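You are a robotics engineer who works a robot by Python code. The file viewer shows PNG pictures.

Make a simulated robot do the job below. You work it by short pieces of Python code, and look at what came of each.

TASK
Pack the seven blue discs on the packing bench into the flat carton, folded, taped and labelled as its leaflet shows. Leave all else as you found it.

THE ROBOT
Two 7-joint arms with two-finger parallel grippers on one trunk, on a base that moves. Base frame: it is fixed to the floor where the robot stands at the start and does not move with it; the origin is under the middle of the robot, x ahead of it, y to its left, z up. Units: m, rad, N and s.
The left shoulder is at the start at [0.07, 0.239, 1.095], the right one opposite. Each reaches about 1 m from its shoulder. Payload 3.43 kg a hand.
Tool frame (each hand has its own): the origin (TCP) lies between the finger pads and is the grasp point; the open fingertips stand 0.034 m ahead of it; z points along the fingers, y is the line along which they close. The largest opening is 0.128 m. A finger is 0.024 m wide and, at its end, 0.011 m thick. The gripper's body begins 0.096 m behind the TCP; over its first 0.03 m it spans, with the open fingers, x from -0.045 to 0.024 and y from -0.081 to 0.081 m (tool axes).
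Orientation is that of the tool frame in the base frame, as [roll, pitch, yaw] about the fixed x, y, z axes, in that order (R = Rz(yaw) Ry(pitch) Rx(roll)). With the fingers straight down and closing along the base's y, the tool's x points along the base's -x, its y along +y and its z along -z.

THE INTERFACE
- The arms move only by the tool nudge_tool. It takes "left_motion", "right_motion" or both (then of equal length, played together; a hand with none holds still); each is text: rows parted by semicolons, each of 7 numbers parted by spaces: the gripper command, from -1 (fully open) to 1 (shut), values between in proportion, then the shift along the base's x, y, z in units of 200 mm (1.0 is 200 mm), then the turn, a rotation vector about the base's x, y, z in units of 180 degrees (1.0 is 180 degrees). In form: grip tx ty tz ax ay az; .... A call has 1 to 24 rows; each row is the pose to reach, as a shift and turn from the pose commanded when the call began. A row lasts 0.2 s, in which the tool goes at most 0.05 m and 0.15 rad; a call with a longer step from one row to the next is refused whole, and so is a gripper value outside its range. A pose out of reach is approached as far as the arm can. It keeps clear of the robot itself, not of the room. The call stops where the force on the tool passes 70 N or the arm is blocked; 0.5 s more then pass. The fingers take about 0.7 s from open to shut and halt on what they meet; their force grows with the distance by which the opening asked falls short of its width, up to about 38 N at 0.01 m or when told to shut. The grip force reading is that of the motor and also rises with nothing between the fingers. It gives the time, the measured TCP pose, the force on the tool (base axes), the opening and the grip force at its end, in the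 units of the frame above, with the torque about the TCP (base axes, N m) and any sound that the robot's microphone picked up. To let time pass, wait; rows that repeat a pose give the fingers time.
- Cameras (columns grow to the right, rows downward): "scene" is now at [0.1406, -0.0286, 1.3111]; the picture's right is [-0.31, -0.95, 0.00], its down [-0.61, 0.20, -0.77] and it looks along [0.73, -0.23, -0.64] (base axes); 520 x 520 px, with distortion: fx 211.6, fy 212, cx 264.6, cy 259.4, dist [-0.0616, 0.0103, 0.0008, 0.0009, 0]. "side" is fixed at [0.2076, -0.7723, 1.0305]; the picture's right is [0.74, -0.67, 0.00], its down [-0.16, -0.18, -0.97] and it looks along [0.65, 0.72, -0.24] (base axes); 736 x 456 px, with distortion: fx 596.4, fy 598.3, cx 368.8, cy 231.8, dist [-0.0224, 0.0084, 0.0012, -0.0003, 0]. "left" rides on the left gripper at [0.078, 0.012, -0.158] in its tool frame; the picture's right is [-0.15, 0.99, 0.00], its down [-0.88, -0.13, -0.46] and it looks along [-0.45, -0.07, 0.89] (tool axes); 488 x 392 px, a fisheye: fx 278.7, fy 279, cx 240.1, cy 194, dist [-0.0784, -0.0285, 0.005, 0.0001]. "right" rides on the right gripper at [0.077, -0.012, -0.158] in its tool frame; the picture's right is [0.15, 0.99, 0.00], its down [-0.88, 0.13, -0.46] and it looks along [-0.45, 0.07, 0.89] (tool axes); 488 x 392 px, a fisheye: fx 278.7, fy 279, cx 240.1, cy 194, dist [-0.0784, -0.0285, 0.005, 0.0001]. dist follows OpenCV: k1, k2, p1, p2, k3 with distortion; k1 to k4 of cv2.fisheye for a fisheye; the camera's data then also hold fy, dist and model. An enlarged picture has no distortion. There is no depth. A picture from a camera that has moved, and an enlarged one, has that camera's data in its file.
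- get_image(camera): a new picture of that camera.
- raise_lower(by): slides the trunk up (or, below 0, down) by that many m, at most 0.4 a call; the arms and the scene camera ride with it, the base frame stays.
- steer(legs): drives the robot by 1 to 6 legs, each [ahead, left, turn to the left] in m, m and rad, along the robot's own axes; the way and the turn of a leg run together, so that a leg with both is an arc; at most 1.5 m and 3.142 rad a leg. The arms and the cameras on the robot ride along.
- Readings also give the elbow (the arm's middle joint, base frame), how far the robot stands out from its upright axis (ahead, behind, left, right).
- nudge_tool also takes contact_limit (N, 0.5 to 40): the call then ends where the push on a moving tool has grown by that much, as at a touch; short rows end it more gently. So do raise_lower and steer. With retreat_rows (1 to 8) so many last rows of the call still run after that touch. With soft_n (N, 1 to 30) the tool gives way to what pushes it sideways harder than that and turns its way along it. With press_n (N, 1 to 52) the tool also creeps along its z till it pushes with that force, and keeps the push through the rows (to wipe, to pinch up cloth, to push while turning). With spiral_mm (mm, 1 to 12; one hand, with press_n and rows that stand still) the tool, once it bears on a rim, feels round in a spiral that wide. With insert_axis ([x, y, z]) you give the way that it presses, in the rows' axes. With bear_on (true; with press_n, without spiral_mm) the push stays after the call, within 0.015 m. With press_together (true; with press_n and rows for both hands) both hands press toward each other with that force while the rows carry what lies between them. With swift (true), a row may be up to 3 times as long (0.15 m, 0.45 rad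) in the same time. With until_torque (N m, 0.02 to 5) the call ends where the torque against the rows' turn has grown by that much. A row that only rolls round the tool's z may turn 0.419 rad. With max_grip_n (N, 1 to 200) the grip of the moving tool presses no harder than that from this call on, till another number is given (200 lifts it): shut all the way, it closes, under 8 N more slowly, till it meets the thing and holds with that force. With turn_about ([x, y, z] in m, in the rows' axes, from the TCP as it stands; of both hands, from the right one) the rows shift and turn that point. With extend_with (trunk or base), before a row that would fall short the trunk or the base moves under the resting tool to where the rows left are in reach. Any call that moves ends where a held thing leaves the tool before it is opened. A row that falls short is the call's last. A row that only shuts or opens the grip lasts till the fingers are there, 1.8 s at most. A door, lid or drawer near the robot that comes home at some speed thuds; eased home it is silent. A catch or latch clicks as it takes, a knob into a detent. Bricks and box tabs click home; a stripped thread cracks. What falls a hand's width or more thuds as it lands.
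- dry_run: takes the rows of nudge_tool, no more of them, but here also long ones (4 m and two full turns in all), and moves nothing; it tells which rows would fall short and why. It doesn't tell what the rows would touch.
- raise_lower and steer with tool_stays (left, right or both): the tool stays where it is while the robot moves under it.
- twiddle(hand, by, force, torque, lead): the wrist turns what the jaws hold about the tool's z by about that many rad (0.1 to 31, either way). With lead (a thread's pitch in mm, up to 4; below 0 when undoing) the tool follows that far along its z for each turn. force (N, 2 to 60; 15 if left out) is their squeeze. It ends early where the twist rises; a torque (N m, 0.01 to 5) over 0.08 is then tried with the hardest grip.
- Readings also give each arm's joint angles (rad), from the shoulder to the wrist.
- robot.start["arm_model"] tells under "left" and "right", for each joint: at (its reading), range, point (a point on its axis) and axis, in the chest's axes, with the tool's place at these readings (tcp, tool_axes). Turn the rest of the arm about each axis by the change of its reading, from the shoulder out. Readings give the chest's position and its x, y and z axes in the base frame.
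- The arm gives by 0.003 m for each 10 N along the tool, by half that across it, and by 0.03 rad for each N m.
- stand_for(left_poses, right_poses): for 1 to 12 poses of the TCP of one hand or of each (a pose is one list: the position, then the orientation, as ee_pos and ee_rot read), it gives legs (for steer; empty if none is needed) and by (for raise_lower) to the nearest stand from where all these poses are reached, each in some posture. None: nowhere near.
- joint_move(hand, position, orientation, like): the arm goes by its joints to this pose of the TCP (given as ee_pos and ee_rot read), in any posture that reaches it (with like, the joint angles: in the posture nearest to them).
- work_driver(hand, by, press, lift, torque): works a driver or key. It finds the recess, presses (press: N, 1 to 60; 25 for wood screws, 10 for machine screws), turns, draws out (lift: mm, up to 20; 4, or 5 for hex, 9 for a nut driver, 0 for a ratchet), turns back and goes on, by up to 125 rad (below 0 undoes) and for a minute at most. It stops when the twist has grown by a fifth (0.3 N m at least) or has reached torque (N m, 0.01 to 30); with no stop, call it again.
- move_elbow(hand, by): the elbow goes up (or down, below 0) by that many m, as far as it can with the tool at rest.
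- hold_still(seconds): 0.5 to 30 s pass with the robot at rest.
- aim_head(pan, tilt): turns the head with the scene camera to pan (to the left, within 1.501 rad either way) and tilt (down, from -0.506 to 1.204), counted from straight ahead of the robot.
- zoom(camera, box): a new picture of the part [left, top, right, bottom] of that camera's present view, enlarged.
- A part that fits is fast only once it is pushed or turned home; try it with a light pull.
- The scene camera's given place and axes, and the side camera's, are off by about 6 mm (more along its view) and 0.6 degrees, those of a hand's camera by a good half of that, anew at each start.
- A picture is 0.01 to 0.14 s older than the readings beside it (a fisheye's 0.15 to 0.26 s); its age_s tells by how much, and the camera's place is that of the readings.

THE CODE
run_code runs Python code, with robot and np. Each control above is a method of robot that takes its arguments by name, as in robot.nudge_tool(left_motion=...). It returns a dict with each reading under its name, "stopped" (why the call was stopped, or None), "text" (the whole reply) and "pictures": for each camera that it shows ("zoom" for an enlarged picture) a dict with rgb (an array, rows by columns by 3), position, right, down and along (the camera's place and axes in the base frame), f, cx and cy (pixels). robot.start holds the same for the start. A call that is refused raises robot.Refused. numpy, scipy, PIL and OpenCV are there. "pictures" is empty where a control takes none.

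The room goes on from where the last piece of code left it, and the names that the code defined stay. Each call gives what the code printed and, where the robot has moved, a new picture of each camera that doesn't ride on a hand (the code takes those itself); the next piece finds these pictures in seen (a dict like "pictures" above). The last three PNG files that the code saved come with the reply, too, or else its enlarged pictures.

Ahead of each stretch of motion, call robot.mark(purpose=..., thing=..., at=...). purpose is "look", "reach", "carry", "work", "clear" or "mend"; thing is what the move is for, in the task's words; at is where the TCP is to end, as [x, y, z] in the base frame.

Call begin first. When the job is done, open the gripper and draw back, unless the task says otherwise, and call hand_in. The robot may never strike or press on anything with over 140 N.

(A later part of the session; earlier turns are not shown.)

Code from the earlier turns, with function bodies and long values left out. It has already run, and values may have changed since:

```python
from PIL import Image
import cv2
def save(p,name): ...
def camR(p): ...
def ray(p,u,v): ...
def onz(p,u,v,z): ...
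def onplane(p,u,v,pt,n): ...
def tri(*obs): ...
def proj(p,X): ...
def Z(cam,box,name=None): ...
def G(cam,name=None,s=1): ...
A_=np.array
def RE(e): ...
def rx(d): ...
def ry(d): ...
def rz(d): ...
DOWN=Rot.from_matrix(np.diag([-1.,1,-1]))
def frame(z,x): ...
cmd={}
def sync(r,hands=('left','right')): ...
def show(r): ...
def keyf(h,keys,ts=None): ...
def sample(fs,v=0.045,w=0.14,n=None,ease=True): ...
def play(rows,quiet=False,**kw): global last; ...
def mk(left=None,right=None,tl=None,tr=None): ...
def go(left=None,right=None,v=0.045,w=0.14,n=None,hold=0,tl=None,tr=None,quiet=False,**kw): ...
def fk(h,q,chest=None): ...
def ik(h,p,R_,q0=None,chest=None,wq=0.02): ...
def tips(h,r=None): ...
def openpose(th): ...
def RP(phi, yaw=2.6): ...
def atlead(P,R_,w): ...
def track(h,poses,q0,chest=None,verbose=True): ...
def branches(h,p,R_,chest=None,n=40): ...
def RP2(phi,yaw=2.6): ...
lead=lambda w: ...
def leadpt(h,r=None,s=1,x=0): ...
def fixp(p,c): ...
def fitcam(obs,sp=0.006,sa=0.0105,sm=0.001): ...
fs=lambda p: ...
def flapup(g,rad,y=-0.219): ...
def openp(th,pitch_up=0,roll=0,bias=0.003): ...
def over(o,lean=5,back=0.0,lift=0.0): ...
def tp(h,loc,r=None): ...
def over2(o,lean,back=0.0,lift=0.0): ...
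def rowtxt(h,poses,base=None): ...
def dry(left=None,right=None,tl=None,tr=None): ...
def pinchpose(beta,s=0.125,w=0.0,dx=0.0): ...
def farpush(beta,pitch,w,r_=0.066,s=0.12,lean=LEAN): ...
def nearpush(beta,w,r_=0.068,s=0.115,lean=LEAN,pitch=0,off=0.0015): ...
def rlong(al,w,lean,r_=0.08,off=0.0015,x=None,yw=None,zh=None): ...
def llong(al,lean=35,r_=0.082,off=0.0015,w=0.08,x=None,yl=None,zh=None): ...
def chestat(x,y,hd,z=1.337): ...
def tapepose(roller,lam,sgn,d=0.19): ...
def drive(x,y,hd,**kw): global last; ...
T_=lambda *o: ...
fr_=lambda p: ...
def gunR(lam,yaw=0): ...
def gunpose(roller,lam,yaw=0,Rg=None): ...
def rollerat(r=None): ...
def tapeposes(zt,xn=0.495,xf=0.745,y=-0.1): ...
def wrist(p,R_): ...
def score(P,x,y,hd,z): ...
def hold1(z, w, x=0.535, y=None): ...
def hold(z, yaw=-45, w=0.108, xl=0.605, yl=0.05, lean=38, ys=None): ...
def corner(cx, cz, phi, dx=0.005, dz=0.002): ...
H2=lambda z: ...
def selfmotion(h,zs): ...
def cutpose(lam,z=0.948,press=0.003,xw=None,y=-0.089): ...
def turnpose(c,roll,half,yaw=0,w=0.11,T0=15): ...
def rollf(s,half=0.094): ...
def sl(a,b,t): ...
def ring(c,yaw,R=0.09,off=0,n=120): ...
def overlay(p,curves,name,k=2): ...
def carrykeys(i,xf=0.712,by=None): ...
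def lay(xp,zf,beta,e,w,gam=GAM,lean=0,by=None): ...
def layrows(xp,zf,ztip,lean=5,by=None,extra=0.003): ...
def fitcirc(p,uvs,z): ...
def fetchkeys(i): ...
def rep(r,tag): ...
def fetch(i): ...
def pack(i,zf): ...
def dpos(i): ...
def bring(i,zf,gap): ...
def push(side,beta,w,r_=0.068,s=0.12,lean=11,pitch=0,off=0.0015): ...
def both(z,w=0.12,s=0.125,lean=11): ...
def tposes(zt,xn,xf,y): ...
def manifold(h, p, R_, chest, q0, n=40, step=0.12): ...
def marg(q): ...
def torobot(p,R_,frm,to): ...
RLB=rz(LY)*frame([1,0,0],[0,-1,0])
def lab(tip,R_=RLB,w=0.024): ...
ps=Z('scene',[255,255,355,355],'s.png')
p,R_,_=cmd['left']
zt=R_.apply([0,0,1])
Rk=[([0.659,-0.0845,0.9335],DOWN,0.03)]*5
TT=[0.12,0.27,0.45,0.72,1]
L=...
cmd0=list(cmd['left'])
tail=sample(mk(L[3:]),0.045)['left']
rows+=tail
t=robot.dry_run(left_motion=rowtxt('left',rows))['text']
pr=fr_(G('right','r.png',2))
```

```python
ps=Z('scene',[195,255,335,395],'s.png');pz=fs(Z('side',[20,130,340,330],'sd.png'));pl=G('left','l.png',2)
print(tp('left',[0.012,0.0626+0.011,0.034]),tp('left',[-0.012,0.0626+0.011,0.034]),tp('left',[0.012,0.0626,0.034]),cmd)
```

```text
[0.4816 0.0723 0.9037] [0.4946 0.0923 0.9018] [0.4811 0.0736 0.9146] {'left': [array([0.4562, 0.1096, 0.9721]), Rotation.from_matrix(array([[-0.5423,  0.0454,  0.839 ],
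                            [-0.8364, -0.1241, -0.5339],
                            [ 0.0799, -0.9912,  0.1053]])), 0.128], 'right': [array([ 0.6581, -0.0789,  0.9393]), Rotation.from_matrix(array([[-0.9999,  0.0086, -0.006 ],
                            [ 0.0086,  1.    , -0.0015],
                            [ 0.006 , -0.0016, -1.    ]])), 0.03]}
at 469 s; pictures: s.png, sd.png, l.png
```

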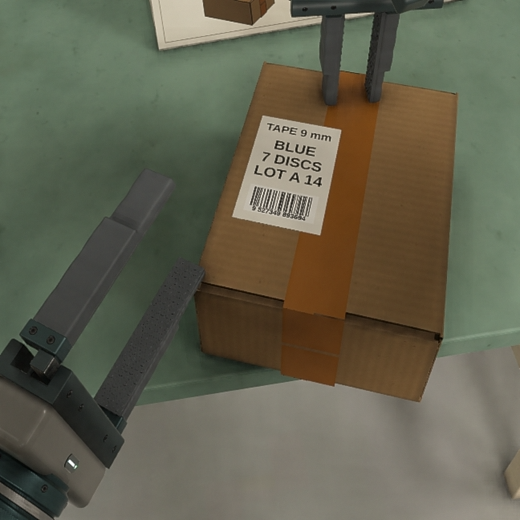

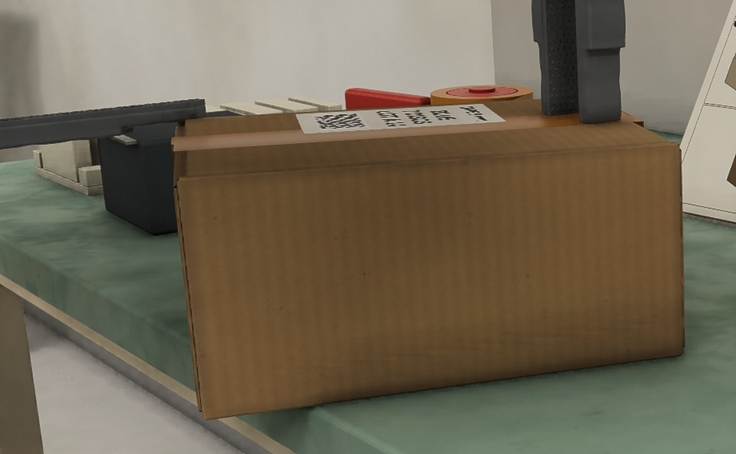

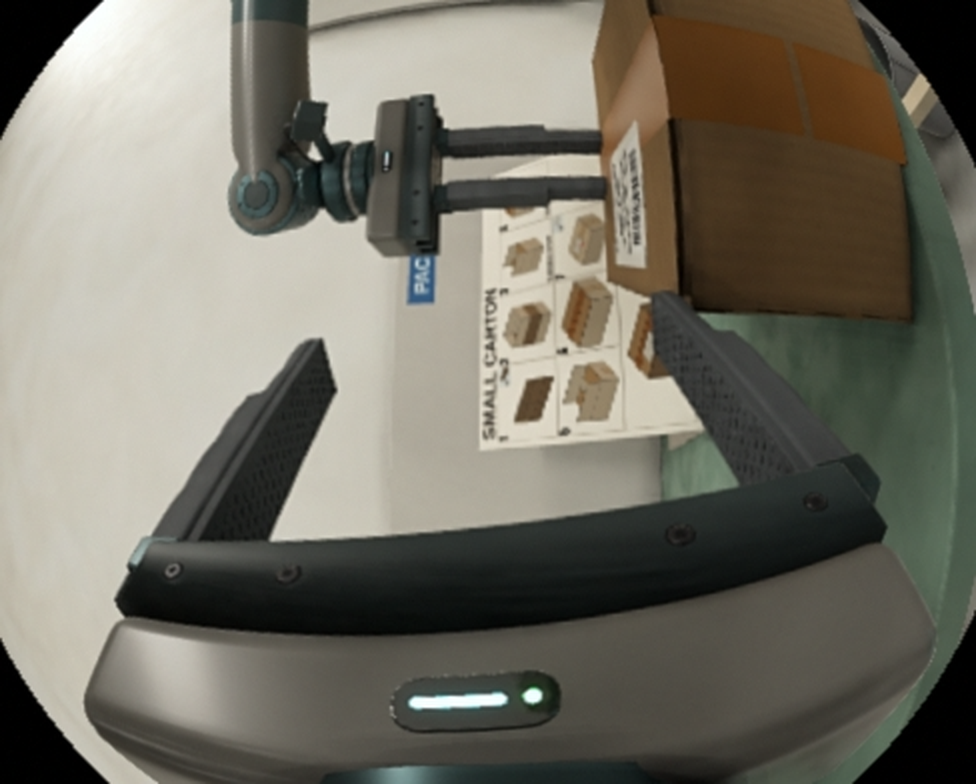

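```python
cs=A_([onz(ps,*uv,0.905)[:2] for uv in[(264,64),(458,94),(443,337),(200,287)]]);print(cs.round(4))
ctr=cs.mean(0);ax=(cs[0]+cs[1]-cs[2]-cs[3]);yaw=np.degrees(np.arctan2(ax[1],ax[0]));print('centre',ctr,'yaw',yaw)
p,R_,_=cmd['left']
L=[(p+[-0.004,0.005,0.012],R_,0.128),(p+[-0.008,0.035,0.018],sl(R_,RLB,0.3),0.128),([0.455,0.23,0.975],RLB,0.128)]
t=dry(left=L)
def simpush(yc,w,x1,c2=0.11**2):
    th=np.radians(yaw);C=ctr+0.027*A_([np.cos(th),np.sin(th)])
    for x in np.arange(0.39,x1,0.0005):
        for it in range(3):
          for y in(yc-w/2-0.0055,yc+w/2+0.0055):
            u=A_([np.cos(th),np.sin(th)]);r_=A_([x,y])-C;pen=r_@u+0.1535
            if pen>0:
                v=A_([pen/u[0],0]);om=(r_[0]*v[1]-r_[1]*v[0])/(c2+r_@r_);C=C+v-om*A_([-r_[1],r_[0]]);th+=om
    u=A_([np.cos(th),np.sin(th)]);n=A_([-u[1],u[0]])
    return (C-0.027*u).round(3),round(np.degrees(th),1),[round((A_([x,y])-C)@n,3) for y in(yc-w/2-0.0055,yc+w/2+0.0055)]
for yc in(-0.02,-0.035,-0.05):
    for x1 in(0.51,0.53): print(yc,x1,simpush(yc,0.11,x1))
if t:
    robot.mark(purpose='mend',thing='carton',at=L[-1][0].tolist())
    r=go(left=L,v=0.025)
```

```text
[[ 0.7094 -0.0006]
 [ 0.6515 -0.1888]
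 [ 0.4138 -0.1092]
 [ 0.4707  0.0734]]
centre [ 0.5613 -0.0563] yaw -17.861138638708365
4 rows: every row is in reach
-0.02 0.51 (array([ 0.649, -0.05 ]), np.float64(-15.4), [np.float64(-0.066), np.float64(0.05)])
-0.02 0.53 (array([ 0.669, -0.049]), np.float64(-14.7), [np.float64(-0.066), np.float64(0.051)])
-0.035 0.51 (array([ 0.651, -0.044]), np.float64(-13.1), [np.float64(-0.082), np.float64(0.036)])
-0.035 0.53 (array([ 0.67 , -0.041]), np.float64(-11.8), [np.float64(-0.082), np.float64(0.037)])
-0.05 0.51 (array([ 0.652, -0.038]), np.float64(-10.9), [np.float64(-0.098), np.float64(0.021)])
-0.05 0.53 (array([ 0.67 , -0.034]), np.float64(-9.1), [np.float64(-0.098), np.float64(0.022)])
Traceback (most recent call last):
  File "code172", line 19, in <module>
    robot.mark(purpose='mend',thing='carton',at=L[-1][0].tolist())
                                                ^^^^^^^^^^^^^^^
AttributeError: 'list' object has no attribute 'tolist'
at 469 s; pictures: scene, side
```

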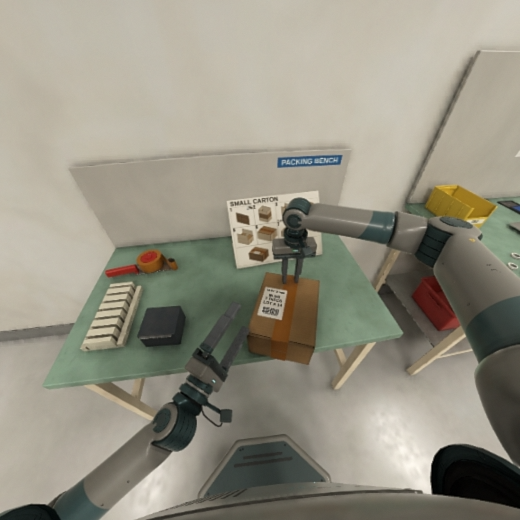

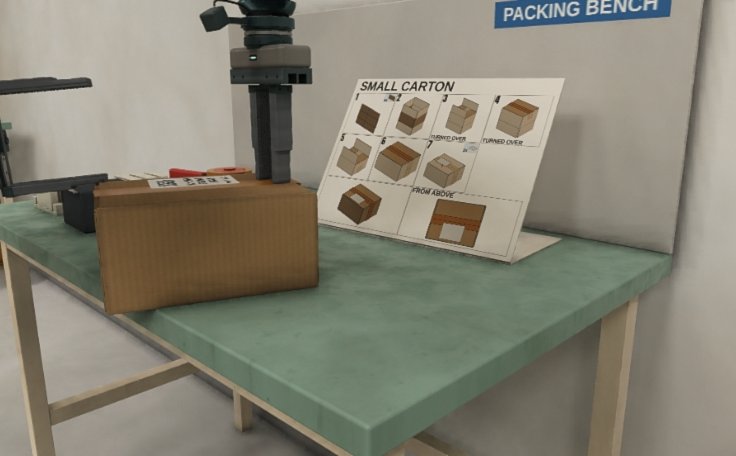

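```python
lc=A_([onz(ps,*uv,0.9055) for uv in[(261,116),(341,129),(320,235),(233,217)]]);print(lc.round(4),lc.mean(0))
print('right cam',[onz(pr,u/2,v/2,0.9055).round(4) for u,v in[(705,323),(543,229),(824,108)]])
u_=rz(yaw).apply([1,0,0]);n_=rz(yaw).apply([0,1,0])
print('label in carton frame',(lc.mean(0)[:2]-ctr)@u_[:2],(lc.mean(0)[:2]-ctr)@n_[:2])
robot.mark(purpose='mend',thing='carton',at=[0.455,0.23,0.975])
r=go(left=L,v=0.025)
assert not r['stopped']
ps=Z('scene',[215,255,345,385],'s.png')
```

```text
[[ 0.6406  0.0088  0.9055]
 [ 0.618  -0.0655  0.9055]
 [ 0.5079 -0.0289  0.9055]
 [ 0.5317  0.043   0.9055]] [ 0.5746 -0.0106  0.9055]
right cam [array([0.6382, 0.0042, 0.9055]), array([ 0.6151, -0.0646,  0.9055]), array([0.5349, 0.0401, 0.9055])]
label in carton frame -0.0014318026162201316 0.04752995345776336
t 470.7 stopped: None
  left p [0.4602 0.2208 0.9723] rot [-1.601  0.01  -2.102] F [-0.2  0.3  0. ] T [0.03 0.02 0.04] open 0.1274 gf 0.1 
     q [-0.211  0.887 -0.674  2.459  2.26   0.497 -0.232] elb [0.0597 0.6196 0.9829]
  right p [ 0.6568 -0.0807  0.9382] rot [ 3.139 -0.003  3.135] F [0.2 0.3 2. ] T [-0.06 -0.01  0.02] open 0.0309 gf 0.1 
     q [ 1.375  0.546 -1.524  1.663  1.401 -1.529  1.129] elb [ 0.4791 -0.3706  1.195 ]
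  >> left joints allow a turn about the tool's z of: [3.142, -3.84]
  >> stops so far: 1, the hardest at 77 N
at 471 s; pictures: scene, side, s.png
```

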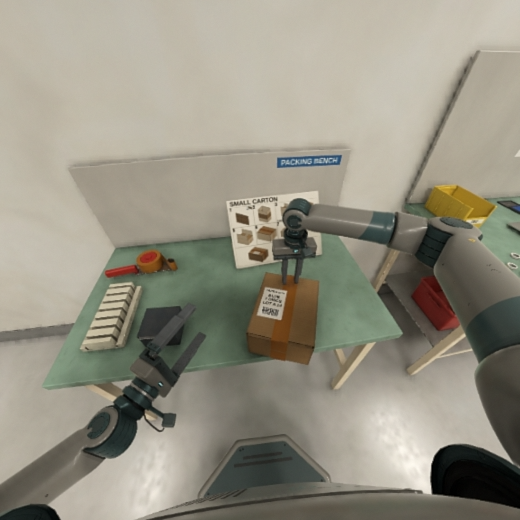

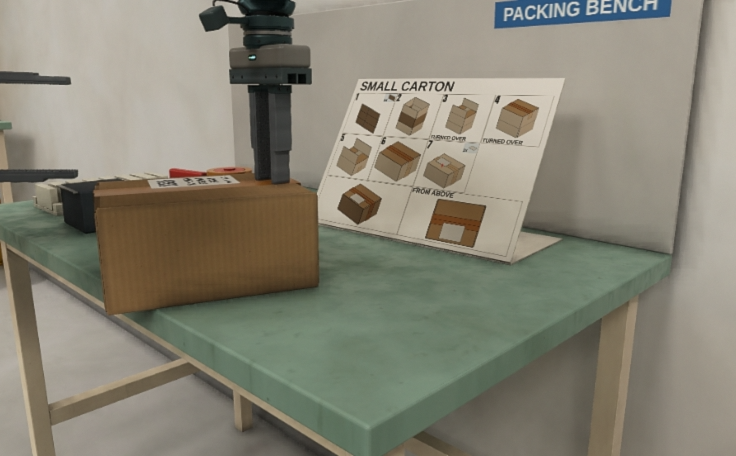

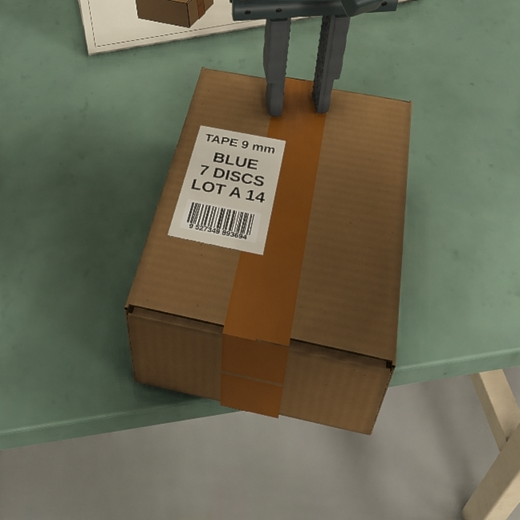

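```python
RY=rz(yaw)*DOWN
m=A_([0.574,-0.010,0]);nr=m-0.038*u_
def at(c,z,w=0.03,R_=RY): return (A_([c[0],c[1],z]),R_,w)
p=cmd['right'][0]
K=[(p+[0,0,0.014],cmd['right'][1],0.03),at(m+[0.012,-0.01,0],0.957),at(m,0.946)]
rows=sample(mk(None,K),0.035)['right']+[at(m,0.9385),at(m,0.933),at(m,0.933)]
t=robot.dry_run(right_motion=rowtxt('right',rows))['text'];assert 'every row' in t,t
robot.mark(purpose='work',thing='label',at=at(m,0.939)[0].tolist())
r=play({'right':rows},True);print(r['right_ee_pos'],r['right_force'],r['stopped'],[l for l in r['text'].split('\n') if 'heard' in l]);assert not r['stopped']
rows=[at(m,0.947),at(m-0.02*u_,0.952),at(nr,0.947),at(nr,0.9385),at(nr,0.933),at(nr,0.933)]
robot.mark(purpose='work',thing='label',at=at(nr,0.939)[0].tolist())
r=play({'right':rows})
pz=fs(Z('side',[110,140,280,230],'sd.png'));pr=fr_(G('right','r.png',2))
```

```text
[0.574, -0.0127, 0.939] [2.0, -3.5, 17.3] None []
t 473.8 stopped: None
  left p [0.4572 0.2207 0.9718] rot [-1.6    0.011 -2.1  ] F [ 0.5  0.  -0.6] T [-0.02  0.02  0.01] open 0.1274 gf 0.1 
     q [-0.216  0.881 -0.668  2.452  2.25   0.489 -0.225] elb [0.0603 0.6182 0.9826]
  right p [0.5347 0.0011 0.9389] rot [3.136 0.001 2.834] F [ 0.8 -0.8 15.1] T [-0.01  0.09 -0.01] open 0.0305 gf 0.0 
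     q [ 1.318  0.456 -1.522  1.997  1.333 -1.604  1.845] elb [ 0.4892 -0.3374  1.1712]
  >> right joints allow a turn about the tool's z of: [1.222, -4.887]
  >> stops so far: 1, the hardest at 77 N
at 474 s; pictures: scene, side, sd.png, r.png
```

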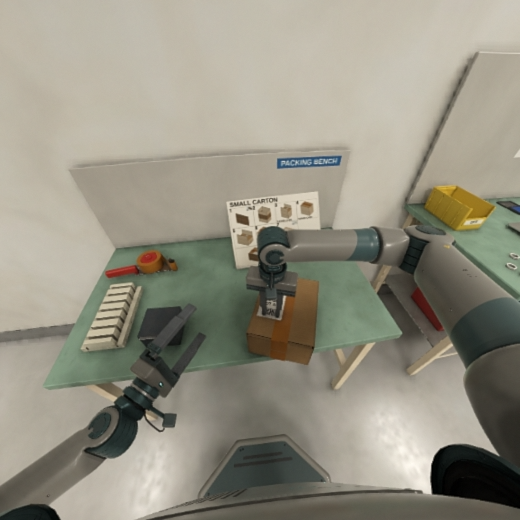

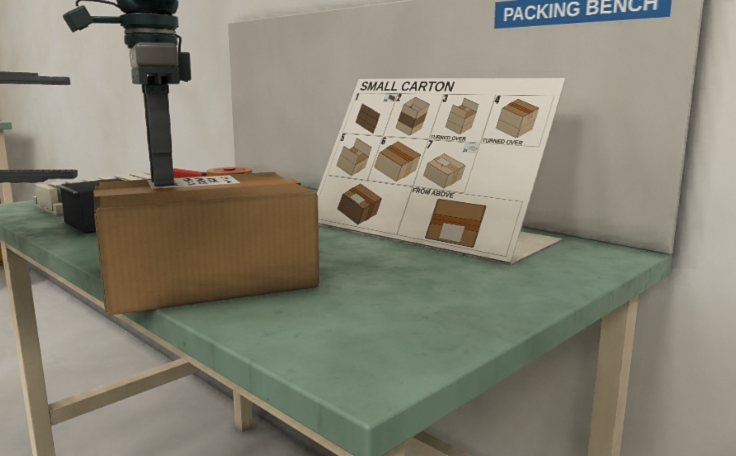

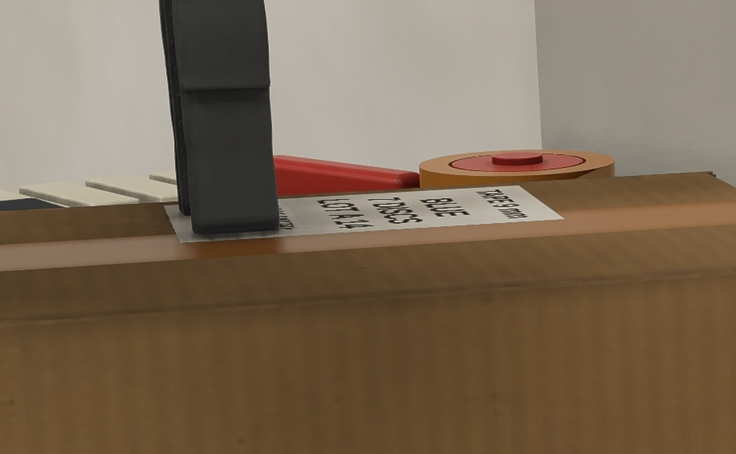

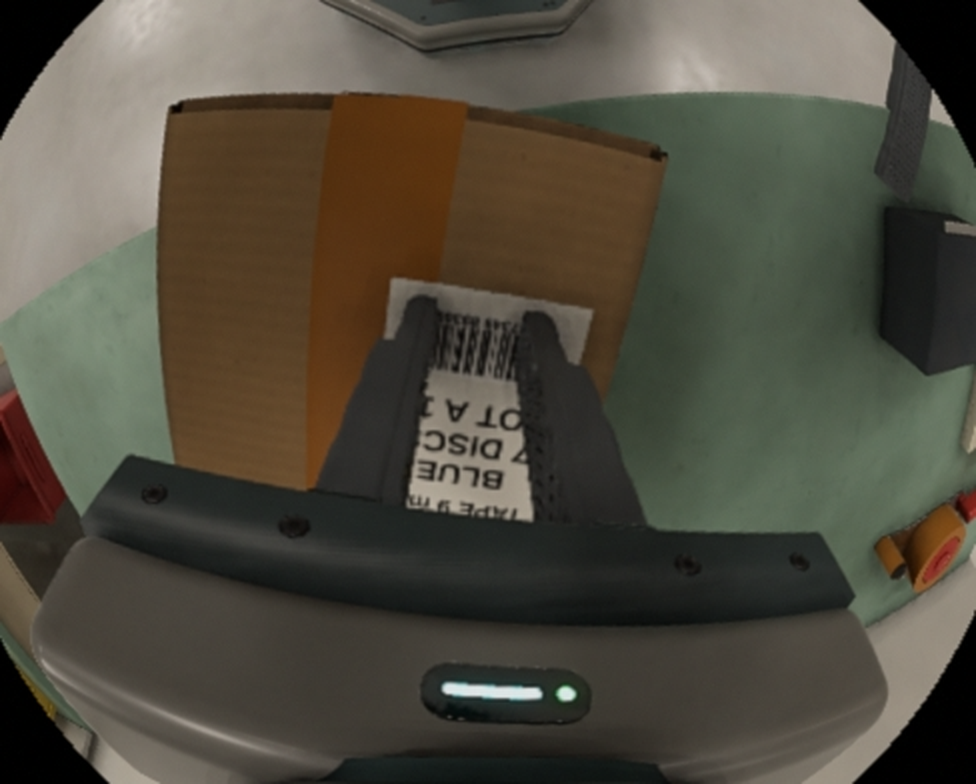

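```python
wp=A_([0.429,-0.058,0]);s0=wp-0.027*u_
K=[at(nr,0.953),at((nr+s0)/2,0.96,0.04),at(s0+[0.004,0,0],0.955,0.05),at(s0,0.915,0.05),at(s0+[0.004,0,0],0.882,0.05)]
P1=at(s0+[0.105,0,0],0.882,0.05)
rows=sample(mk(None,K),0.035)['right']
for p,R_,w in rows: print(np.round(p,3),'gap to wall %.3f'%((wp-p)[:2]@u_[:2]-0.012),'tip z %.3f'%(p[2]-0.034))
a=rows[-1][0];rows2=[(a+(P1[0]-a)*s,RY,0.05) for s in(0.08,0.17,0.3,0.45,0.6,0.75,0.88,0.96,1)]
t=robot.dry_run(right_motion=rowtxt('right',rows+rows2))['text'];print(t);assert 'every row' in t
robot.mark(purpose='mend',thing='carton',at=P1[0].tolist())
r=play({'right':rows+rows2})
ps=Z('scene',[225,245,355,375],'s.png')
```

```text
[0.538 0.002 0.95 ] gap to wall -0.097 tip z 0.916
[ 0.51  -0.009  0.959] gap to wall -0.074 tip z 0.925
[ 0.479 -0.021  0.96 ] gap to wall -0.048 tip z 0.926
[ 0.448 -0.033  0.96 ] gap to wall -0.022 tip z 0.926
[ 0.417 -0.046  0.957] gap to wall 0.003 tip z 0.923
[ 0.404 -0.05   0.932] gap to wall 0.014 tip z 0.898
[ 0.404 -0.05   0.899] gap to wall 0.014 tip z 0.865
[ 0.407 -0.05   0.882] gap to wall 0.011 tip z 0.848
every row is in reach
t 477.6 stopped: None
  left p [0.4591 0.2217 0.9699] rot [-1.602  0.011 -2.1  ] F [ 0.3 -0.2 -0.1] T [-0.01  0.   -0.01] open 0.1274 gf 0.0 
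     q [-0.218  0.881 -0.661  2.459  2.272  0.49  -0.246] elb [0.0622 0.6153 0.9795]
  right p [ 0.5035 -0.0533  0.8793] rot [ 3.138 -0.004  2.836] F [-4.   1.5 -1.3] T [-0.06 -0.04  0.02] open 0.0498 gf 0.0 
     q [ 1.239  0.588 -1.604  2.096  1.223 -1.52   1.836] elb [ 0.458  -0.3865  1.1454]
  >> right joints allow a turn about the tool's z of: [1.222, -4.887]
  >> stops so far: 1, the hardest at 77 N
at 478 s; pictures: scene, side, s.png
```

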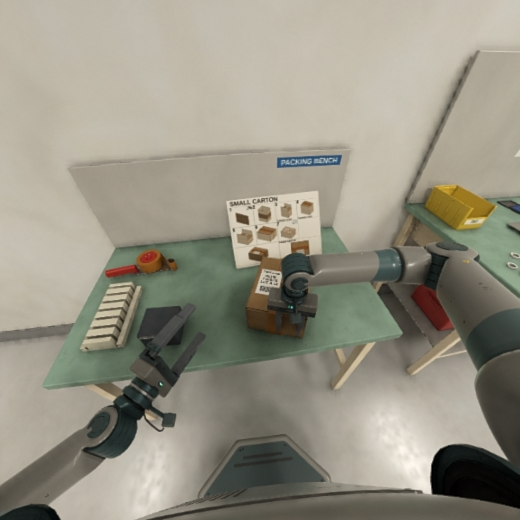

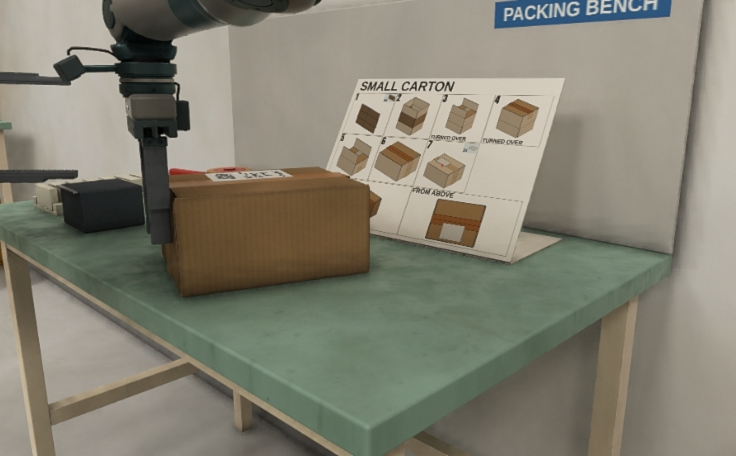

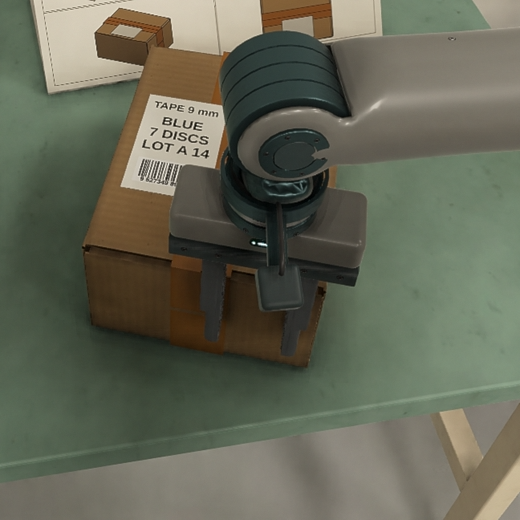

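```python
p=cmd['right'][0]
K=[(p-0.03*u_+[0,0,0.005],RY,0.05),(p-0.04*u_+[0,-0.05,0.07],RY,0.05),([0.48,-0.22,1.0],rx(10)*rz(-8)*DOWN,0.07),([0.49,-0.33,1.02],rx(20)*DOWN,0.128)]
assert dry(right=K)
robot.mark(purpose='clear',thing='carton',at=[0.49,-0.33,1.02])
r=go(right=K)
ps=Z('scene',[225,240,345,360],'s.png');pz=fs(Z('side',[150,140,390,310],'sd.png'));pa=Z('scene',[60,180,360,400],'all.png')
```

```text
10 rows: every row is in reach
t 481.1 stopped: None
  left p [0.4591 0.2201 0.9703] rot [-1.602  0.013 -2.1  ] F [-0.2 -0.5  0.8] T [ 0.    0.   -0.03] open 0.1274 gf 0.1 
     q [-0.222  0.878 -0.66   2.452  2.267  0.483 -0.243] elb [0.0574 0.6156 0.9815]
  right p [ 0.4882 -0.3342  1.0177] rot [ 2.786 -0.003 -3.139] F [0.2 0.5 0.5] T [0.   0.   0.01] open 0.1277 gf 0.0 
     q [ 1.288  1.41  -1.335  2.073  1.796 -1.342  0.628] elb [ 0.2002 -0.5964  1.2475]
  >> right joints allow a turn about the tool's z of: [2.269, -3.491]
  >> stops so far: 1, the hardest at 77 N
at 481 s; pictures: scene, side, s.png, sd.png, all.png
```

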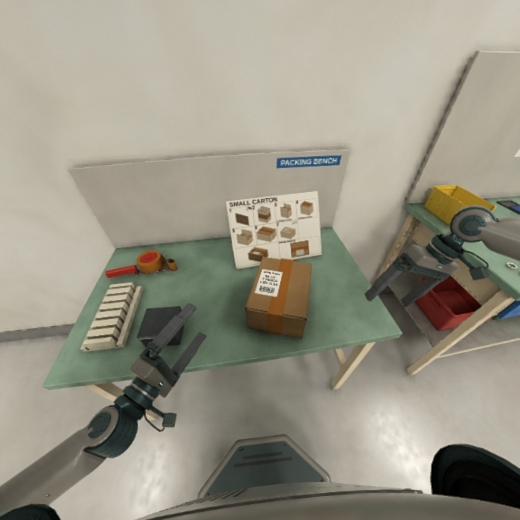

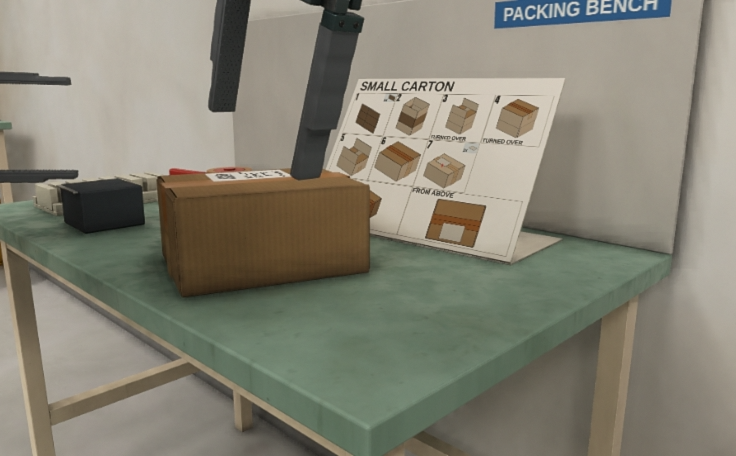

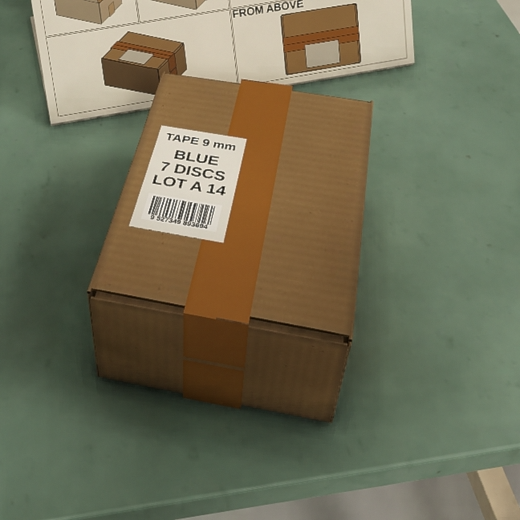

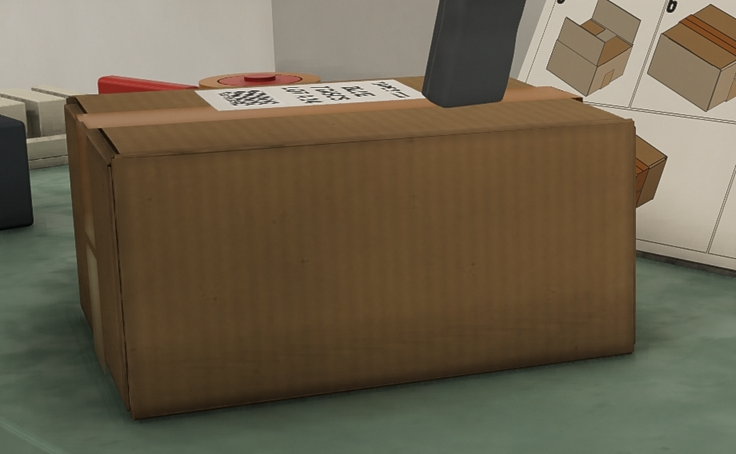

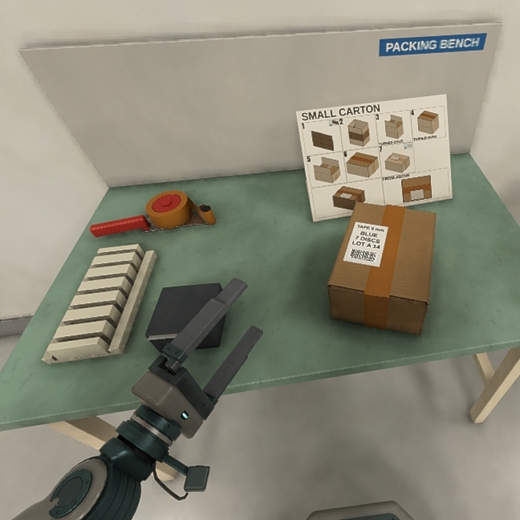

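```python
s0=robot.start['pictures'];now=G('side')
Image.fromarray(np.vstack([s0['side']['rgb'],now['rgb']])).save('cmp.png')
def ortho(p,z=0.82):
    xs=np.arange(1.05,0.38,-0.0015);ys=np.arange(0.8,-0.5,-0.0015);X,Y=np.meshgrid(xs,ys,indexing='ij')
    uv=proj(p,np.c_[X.ravel(),Y.ravel(),np.full(X.size,z)]).reshape(*X.shape,2).astype(np.float32)
    return cv2.remap(p['rgb'],uv[...,0],uv[...,1],cv2.INTER_CUBIC)
Image.fromarray(np.vstack([ortho(s0['scene']),ortho(G('scene'))])).save('cmp2.png')
cs=A_([onz(ps,*uv,0.905)[:2] for uv in[(165,74),(372,101),(353,340),(90,291)]]);lc=A_([onz(ps,*uv,0.9055)[:2] for uv in[(161,126),(247,139),(223,243),(129,226)]])
ctr=cs.mean(0);ax=(cs[0]+cs[1]-cs[2]-cs[3]);ax/=np.linalg.norm(ax);la=lc[0]+lc[1]-lc[2]-lc[3]
print(cs.round(3),'label along',(lc.mean(0)-ctr)@ax,'across',(lc.mean(0)-ctr)@[-ax[1],ax[0]],'skew',np.degrees(np.arctan2(la[1],la[0])-np.arctan2(ax[1],ax[0])))
```

```text
[[ 0.797 -0.   ]
 [ 0.743 -0.186]
 [ 0.503 -0.11 ]
 [ 0.562  0.077]] label along -0.003023253467780848 across 0.04638271115729055 skew -0.1111127991614813
at 481 s; pictures: cmp.png, cmp2.png
```

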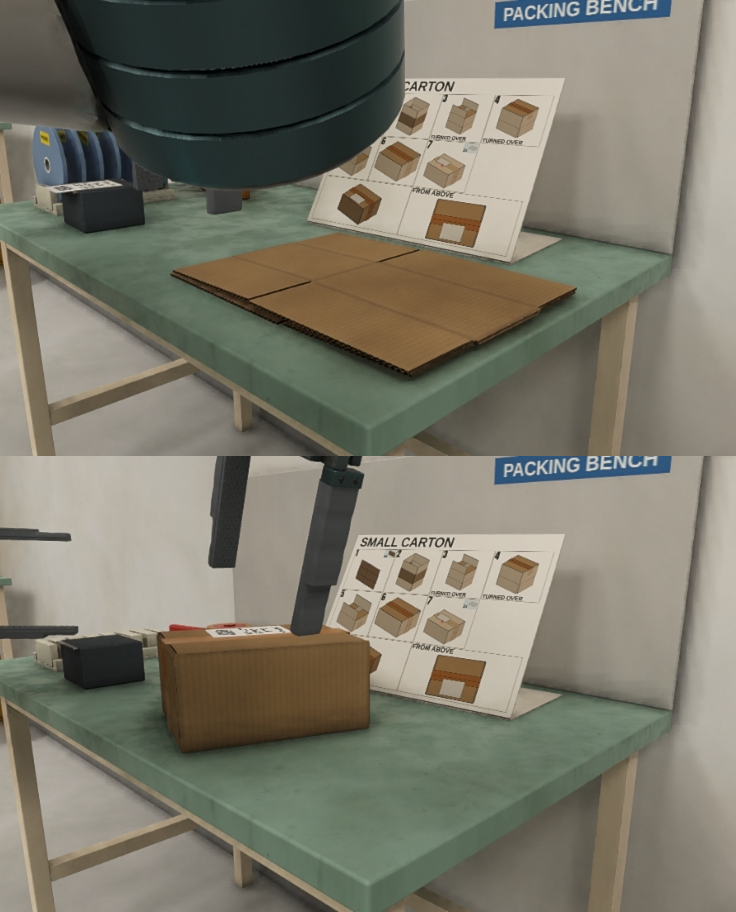

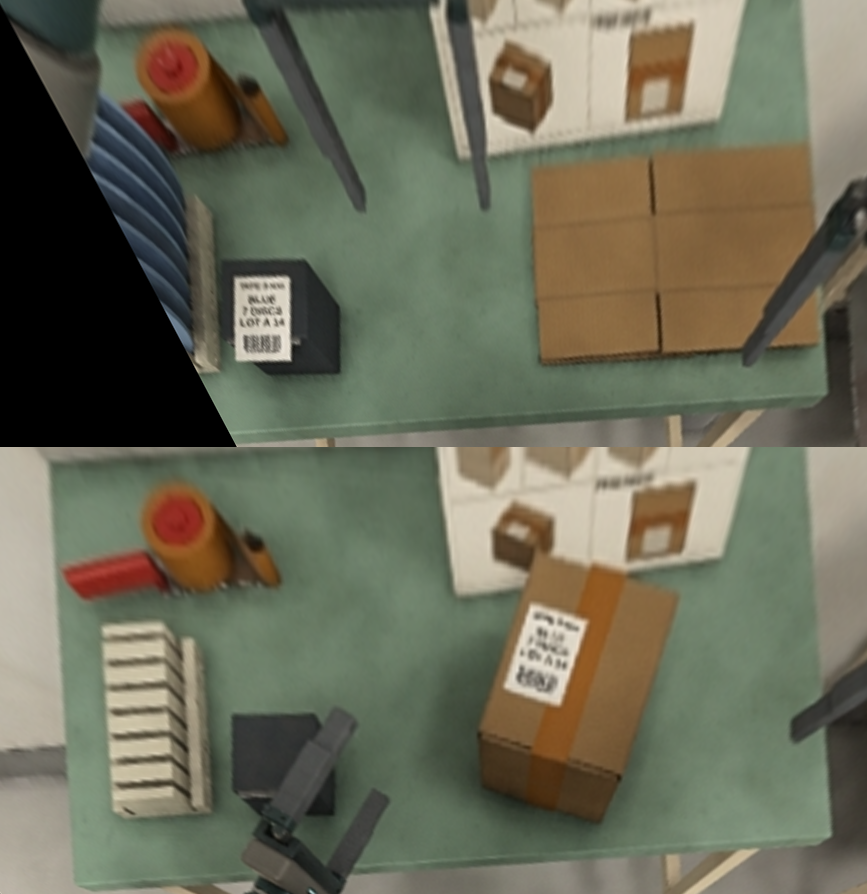

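Request:
hand_in()

```text
Handed in.
```

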